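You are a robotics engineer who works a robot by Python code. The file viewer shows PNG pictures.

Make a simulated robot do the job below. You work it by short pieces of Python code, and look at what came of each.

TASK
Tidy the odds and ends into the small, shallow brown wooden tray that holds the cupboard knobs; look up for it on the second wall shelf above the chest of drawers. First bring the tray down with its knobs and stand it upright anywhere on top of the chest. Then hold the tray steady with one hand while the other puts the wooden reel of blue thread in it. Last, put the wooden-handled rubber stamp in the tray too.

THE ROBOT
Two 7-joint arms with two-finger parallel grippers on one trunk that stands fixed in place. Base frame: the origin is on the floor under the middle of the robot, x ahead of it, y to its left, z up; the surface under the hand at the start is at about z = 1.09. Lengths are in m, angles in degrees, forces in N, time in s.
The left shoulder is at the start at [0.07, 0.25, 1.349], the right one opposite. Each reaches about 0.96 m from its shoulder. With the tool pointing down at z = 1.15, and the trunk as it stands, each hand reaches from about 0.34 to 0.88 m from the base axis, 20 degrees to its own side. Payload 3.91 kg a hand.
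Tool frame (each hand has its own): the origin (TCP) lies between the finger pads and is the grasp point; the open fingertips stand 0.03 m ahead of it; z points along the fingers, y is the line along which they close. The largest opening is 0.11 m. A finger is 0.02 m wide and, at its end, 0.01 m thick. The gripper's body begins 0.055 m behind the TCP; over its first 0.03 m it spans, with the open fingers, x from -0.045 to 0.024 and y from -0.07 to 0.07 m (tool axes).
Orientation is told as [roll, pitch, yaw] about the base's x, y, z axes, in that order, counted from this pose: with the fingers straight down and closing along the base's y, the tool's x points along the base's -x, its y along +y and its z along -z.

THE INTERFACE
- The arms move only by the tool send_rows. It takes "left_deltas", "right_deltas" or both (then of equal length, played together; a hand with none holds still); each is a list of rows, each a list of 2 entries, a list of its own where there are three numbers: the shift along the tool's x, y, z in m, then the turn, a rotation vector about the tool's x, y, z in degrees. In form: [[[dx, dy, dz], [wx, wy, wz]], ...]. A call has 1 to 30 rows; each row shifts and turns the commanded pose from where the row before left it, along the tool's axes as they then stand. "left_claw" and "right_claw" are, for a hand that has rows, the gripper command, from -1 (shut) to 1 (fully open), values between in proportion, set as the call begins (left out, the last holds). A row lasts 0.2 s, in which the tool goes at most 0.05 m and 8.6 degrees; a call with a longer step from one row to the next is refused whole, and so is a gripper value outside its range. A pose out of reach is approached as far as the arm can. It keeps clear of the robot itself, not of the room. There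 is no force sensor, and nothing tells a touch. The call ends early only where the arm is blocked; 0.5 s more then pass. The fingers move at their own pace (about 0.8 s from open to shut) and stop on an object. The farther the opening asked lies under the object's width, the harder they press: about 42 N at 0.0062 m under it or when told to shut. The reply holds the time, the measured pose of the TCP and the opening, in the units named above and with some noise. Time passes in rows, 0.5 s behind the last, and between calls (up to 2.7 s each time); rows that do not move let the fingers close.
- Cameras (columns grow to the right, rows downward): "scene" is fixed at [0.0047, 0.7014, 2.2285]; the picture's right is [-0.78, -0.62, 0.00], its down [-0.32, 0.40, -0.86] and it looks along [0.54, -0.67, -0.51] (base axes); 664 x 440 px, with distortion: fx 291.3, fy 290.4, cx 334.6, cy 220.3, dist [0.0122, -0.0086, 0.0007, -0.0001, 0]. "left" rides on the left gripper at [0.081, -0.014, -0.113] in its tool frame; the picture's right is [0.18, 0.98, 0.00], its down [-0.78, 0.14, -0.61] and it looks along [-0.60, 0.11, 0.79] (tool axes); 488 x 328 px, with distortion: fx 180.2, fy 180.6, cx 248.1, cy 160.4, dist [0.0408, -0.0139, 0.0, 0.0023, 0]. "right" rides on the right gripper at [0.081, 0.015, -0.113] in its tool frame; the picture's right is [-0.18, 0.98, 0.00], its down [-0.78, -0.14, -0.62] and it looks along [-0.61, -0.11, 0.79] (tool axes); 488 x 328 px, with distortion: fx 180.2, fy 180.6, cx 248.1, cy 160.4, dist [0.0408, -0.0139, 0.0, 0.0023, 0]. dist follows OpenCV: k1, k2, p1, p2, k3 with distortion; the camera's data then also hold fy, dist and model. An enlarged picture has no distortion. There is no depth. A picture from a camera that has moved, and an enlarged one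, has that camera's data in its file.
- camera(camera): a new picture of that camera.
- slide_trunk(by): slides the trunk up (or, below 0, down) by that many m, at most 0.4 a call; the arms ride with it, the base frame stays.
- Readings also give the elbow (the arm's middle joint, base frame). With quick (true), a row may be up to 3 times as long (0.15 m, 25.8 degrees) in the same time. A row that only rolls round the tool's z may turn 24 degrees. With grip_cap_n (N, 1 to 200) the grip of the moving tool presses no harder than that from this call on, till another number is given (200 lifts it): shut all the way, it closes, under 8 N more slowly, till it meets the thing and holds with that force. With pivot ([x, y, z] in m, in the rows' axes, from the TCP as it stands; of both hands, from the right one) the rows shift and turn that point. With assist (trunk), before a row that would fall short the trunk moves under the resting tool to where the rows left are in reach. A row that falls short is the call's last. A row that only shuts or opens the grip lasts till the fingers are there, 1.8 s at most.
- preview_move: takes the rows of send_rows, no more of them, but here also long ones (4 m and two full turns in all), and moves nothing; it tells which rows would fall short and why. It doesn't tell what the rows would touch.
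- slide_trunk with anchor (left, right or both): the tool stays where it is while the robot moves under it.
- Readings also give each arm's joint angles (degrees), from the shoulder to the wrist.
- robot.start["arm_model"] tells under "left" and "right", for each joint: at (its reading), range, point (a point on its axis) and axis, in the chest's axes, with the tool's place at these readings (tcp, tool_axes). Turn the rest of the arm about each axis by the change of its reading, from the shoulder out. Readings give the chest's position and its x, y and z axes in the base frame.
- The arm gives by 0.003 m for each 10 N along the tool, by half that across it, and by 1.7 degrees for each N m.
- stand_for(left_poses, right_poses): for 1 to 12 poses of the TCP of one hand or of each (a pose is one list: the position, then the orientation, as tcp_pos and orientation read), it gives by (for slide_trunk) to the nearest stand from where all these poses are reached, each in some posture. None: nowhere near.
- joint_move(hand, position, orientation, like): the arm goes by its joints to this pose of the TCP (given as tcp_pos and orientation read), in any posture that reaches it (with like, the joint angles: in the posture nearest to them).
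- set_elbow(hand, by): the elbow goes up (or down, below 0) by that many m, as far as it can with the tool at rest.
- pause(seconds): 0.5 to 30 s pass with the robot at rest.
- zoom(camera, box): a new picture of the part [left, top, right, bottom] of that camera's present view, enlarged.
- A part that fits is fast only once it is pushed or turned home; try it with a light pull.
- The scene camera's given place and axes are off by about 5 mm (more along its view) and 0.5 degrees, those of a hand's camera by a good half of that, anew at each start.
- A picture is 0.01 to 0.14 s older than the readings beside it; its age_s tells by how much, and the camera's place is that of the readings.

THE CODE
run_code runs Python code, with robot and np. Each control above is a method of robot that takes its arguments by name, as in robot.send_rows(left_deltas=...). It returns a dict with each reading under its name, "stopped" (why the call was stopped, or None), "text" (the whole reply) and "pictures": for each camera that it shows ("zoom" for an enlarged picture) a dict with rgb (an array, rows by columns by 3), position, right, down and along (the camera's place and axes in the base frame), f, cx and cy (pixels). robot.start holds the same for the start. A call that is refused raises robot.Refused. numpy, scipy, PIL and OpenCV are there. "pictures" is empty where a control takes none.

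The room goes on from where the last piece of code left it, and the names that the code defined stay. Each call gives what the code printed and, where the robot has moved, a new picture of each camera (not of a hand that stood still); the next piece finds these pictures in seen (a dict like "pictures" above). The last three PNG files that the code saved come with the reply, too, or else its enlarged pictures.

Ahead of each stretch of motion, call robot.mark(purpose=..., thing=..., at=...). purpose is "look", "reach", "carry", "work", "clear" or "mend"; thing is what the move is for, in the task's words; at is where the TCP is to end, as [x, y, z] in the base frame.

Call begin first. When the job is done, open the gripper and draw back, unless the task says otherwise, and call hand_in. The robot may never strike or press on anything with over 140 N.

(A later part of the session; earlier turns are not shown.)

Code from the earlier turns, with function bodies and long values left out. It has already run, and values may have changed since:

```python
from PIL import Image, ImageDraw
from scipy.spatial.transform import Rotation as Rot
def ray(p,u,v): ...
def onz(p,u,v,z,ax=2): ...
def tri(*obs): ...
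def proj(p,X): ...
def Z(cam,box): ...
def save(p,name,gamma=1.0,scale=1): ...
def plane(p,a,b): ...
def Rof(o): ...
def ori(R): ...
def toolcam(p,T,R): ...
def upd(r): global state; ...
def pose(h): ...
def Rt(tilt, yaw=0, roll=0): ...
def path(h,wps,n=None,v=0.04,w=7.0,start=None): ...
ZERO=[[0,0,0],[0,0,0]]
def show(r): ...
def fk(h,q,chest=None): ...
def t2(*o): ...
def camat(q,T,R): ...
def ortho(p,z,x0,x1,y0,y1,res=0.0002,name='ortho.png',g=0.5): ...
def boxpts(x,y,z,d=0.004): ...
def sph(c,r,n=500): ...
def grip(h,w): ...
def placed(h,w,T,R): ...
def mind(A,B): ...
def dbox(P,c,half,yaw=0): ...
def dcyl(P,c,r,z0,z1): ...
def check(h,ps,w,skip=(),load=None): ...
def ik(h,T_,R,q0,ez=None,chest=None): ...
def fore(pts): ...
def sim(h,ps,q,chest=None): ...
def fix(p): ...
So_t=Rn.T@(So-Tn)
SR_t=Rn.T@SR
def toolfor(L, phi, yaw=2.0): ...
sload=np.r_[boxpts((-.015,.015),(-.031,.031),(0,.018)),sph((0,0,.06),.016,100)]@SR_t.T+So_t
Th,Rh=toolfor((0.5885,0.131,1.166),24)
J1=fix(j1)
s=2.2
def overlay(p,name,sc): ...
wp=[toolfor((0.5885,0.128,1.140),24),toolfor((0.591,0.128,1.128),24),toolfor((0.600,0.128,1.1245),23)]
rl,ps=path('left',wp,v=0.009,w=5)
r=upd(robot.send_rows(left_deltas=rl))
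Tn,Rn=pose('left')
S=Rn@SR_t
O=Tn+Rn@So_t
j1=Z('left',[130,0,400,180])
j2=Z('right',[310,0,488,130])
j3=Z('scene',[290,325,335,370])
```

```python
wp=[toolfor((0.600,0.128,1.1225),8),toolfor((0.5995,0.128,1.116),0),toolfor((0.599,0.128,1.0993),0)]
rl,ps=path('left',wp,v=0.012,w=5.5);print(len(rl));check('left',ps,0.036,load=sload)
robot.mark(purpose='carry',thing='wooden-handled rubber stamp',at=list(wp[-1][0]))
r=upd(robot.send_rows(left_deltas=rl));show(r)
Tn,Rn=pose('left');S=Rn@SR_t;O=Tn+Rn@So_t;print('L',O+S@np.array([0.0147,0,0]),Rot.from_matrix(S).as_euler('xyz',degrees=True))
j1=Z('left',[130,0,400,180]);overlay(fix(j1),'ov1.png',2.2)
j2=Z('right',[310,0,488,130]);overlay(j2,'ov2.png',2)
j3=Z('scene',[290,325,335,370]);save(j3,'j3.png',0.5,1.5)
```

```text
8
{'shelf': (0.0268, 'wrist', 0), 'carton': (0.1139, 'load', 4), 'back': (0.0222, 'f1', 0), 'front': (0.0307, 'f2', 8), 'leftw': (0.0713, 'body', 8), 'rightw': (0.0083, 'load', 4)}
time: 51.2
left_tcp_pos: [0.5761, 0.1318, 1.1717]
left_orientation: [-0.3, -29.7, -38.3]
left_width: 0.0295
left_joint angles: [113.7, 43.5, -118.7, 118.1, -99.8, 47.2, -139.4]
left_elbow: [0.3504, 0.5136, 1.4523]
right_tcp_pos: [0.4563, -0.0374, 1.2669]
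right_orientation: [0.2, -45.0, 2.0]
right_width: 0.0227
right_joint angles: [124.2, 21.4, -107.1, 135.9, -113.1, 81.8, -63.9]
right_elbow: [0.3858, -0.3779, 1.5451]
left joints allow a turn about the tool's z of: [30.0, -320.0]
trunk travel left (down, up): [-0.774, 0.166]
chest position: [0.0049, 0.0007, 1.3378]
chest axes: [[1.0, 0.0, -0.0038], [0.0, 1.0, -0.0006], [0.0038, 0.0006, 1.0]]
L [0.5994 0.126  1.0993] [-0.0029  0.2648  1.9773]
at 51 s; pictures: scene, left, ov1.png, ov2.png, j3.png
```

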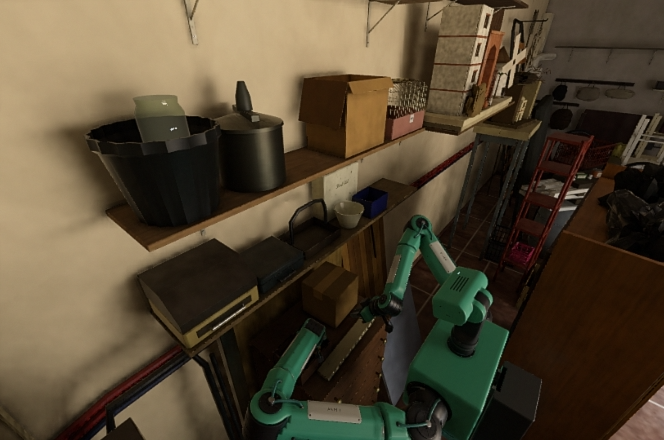

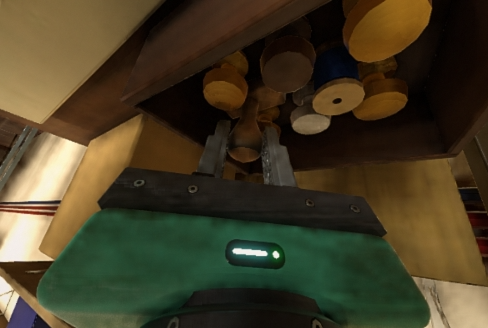

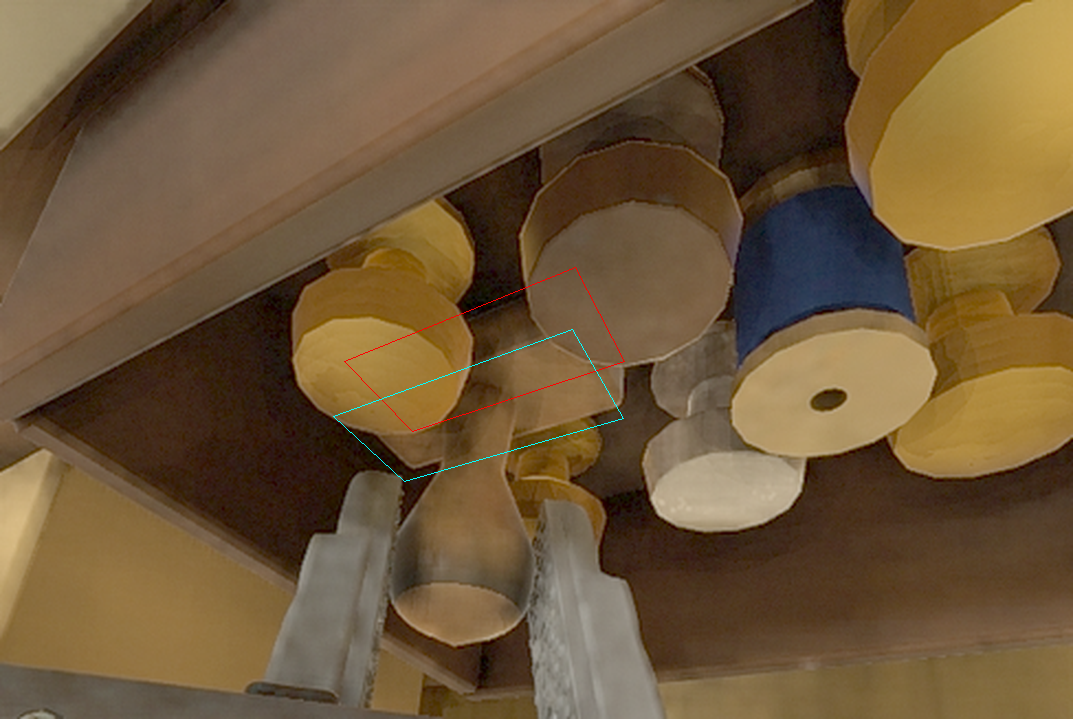

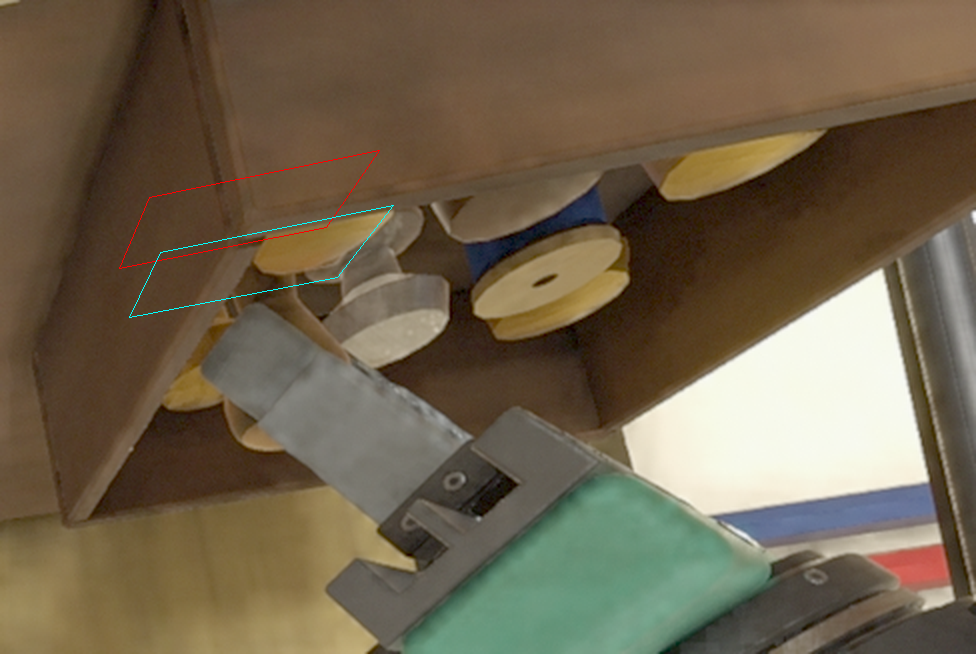

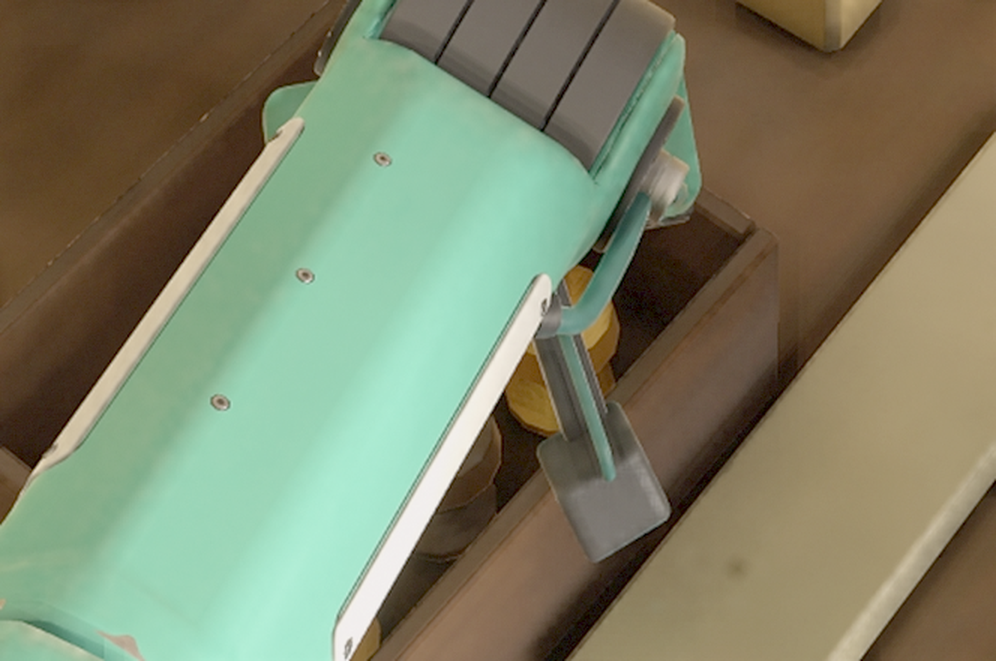

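```python
up=Tn-0.035*Rn[:,2]+[0,0,0.025]
rl,ps=path('left',[(up,None)],n=4);check('left',ps,0.04)
robot.mark(purpose='clear',thing='wooden-handled rubber stamp',at=list(up))
r=upd(robot.send_rows(left_deltas=[ZERO]*2+rl,left_claw=-0.27));print(r['left_tcp_pos'],r['left_width'],r['stopped'])
if not r['stopped']:
    end=[0.50,0.27,1.34]
    rl,ps=path('left',[(end,Rt(22,-35))],v=0.04);check('left',ps,0.11)
    pv=robot.preview_move(left_deltas=rl)['text'];print(pv)
    robot.mark(purpose='clear',thing='wooden-handled rubber stamp',at=end)
    r=upd(robot.send_rows(left_deltas=rl,right_deltas=[ZERO]*len(rl),left_claw=1,right_claw=1));show(r)
    o1=Z('left',[110,0,330,160]);save(o1,'o1.png',0.5,2.2)
    o2=Z('right',[270,0,488,150]);save(o2,'o2.png',0.5,2)
    o3=Z('scene',[180,60,460,260]);save(o3,'o3.png',0.7)
```

```text
{'shelf': (0.1335, 'wrist', 2), 'carton': (0.1123, 'f2', 0), 'back': (0.0392, 'f1', 0), 'front': (0.0303, 'f2', 0), 'leftw': (0.0728, 'body', 0), 'rightw': (0.0058, 'f2', 0)}
[0.5617, 0.1428, 1.2273] 0.0407 None
{'shelf': (0.1333, 'body', 2), 'carton': (0.1003, 'f2', 0), 'back': (0.0555, 'f1', 0), 'front': (0.0373, 'f2', 0), 'leftw': (0.0737, 'f1', 2), 'rightw': (0.0362, 'f2', 0)}
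every row is in reach
time: 55.8
left_tcp_pos: [0.5001, 0.2703, 1.3395]
left_orientation: [0.0, -22.1, -34.9]
left_width: 0.1099
left_joint angles: [134.5, 63.8, -112.1, 121.6, -72.4, 75.3, -159.0]
left_elbow: [0.2157, 0.602, 1.4683]
right_tcp_pos: [0.4557, -0.0379, 1.2675]
right_orientation: [0.0, -45.0, 2.0]
right_width: 0.1102
right_joint angles: [124.0, 21.5, -107.3, 135.9, -113.3, 81.7, -63.9]
right_elbow: [0.3872, -0.379, 1.5511]
left joints allow a turn about the tool's z of: [10.0, -340.0]
right joints allow a turn about the tool's z of: [250.0, -130.0]
trunk travel left (down, up): [-0.774, 0.166]
chest position: [0.0046, 0.0005, 1.3402]
chest axes: [[1.0, 0.0, -0.0032], [0.0, 1.0, -0.001], [0.0032, 0.001, 1.0]]
at 56 s; pictures: scene, right, left, o1.png, o2.png, o3.png
```

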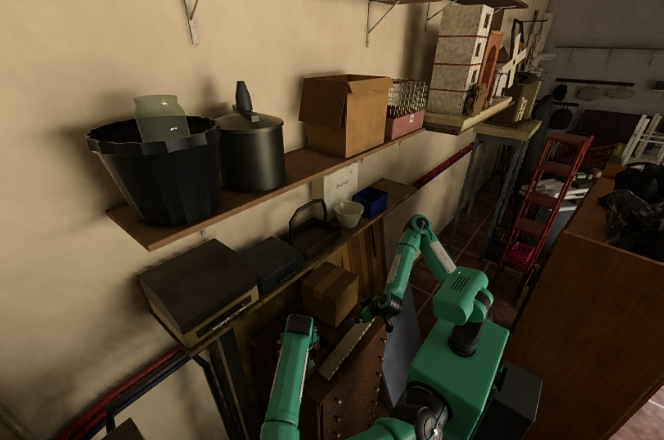

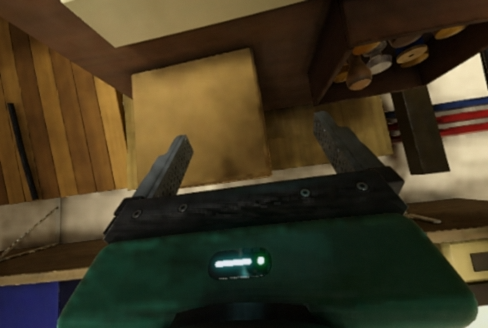

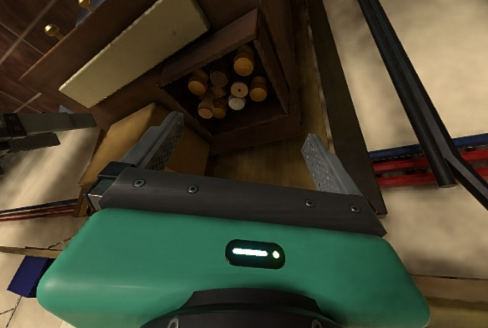

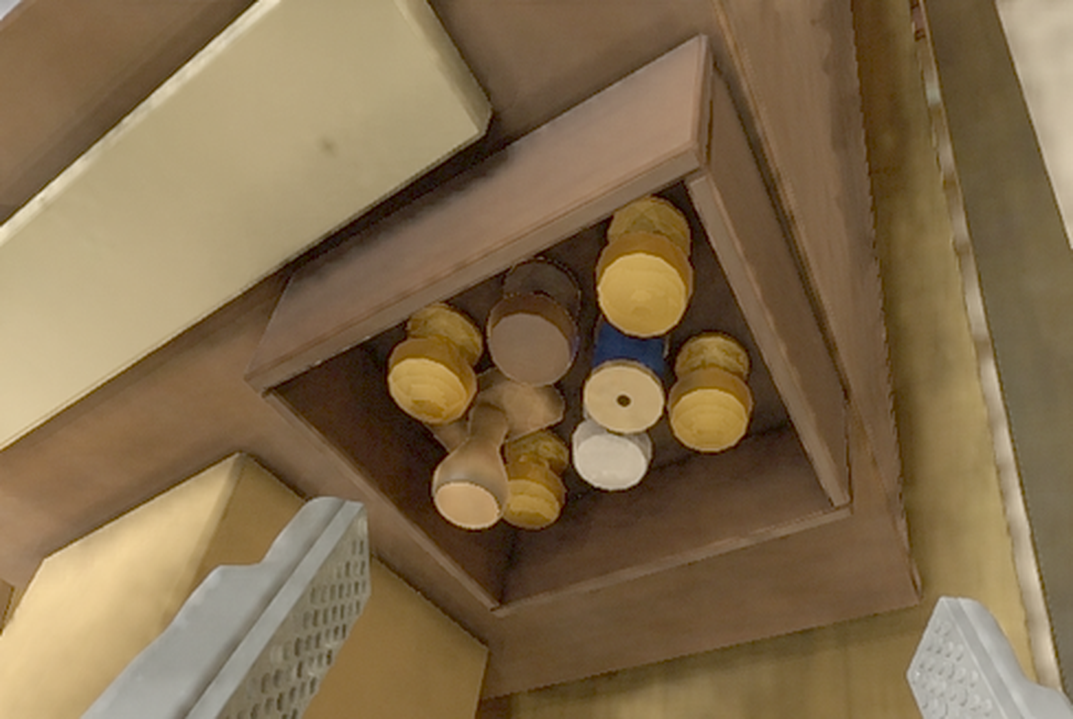

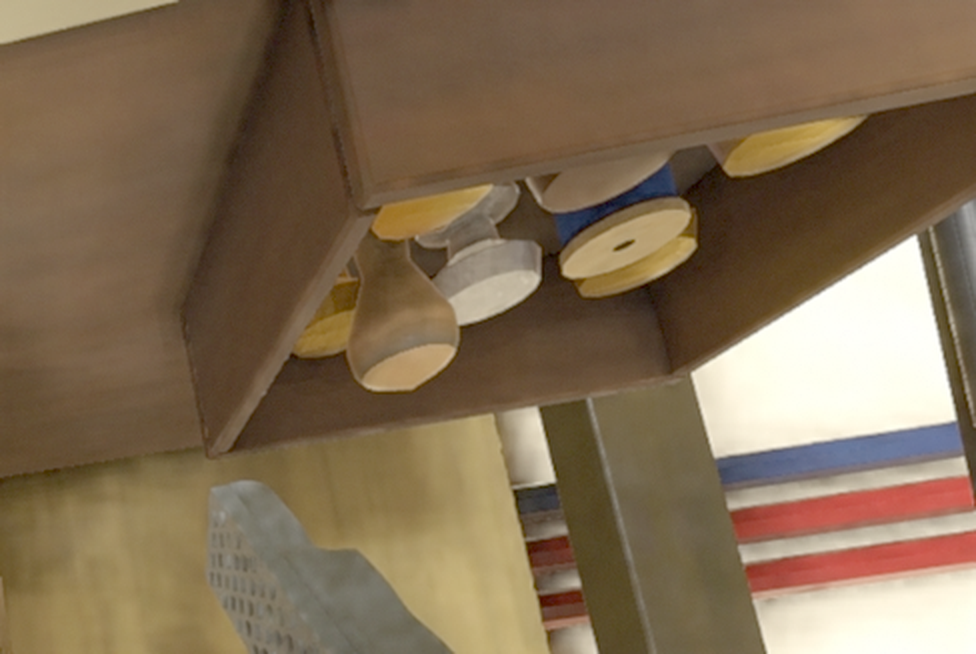

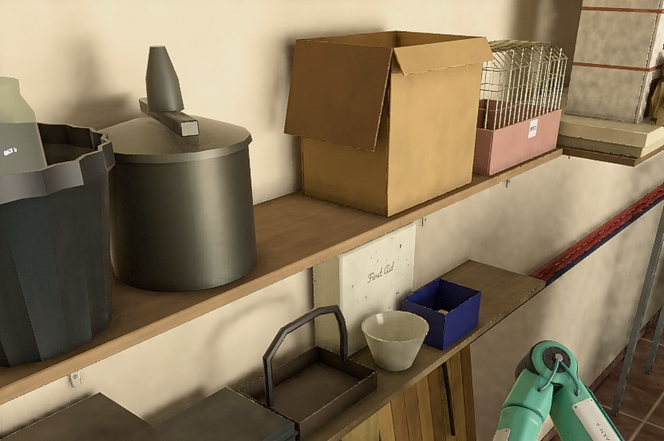

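Request:
hand_in()

```text
Handed in.
```

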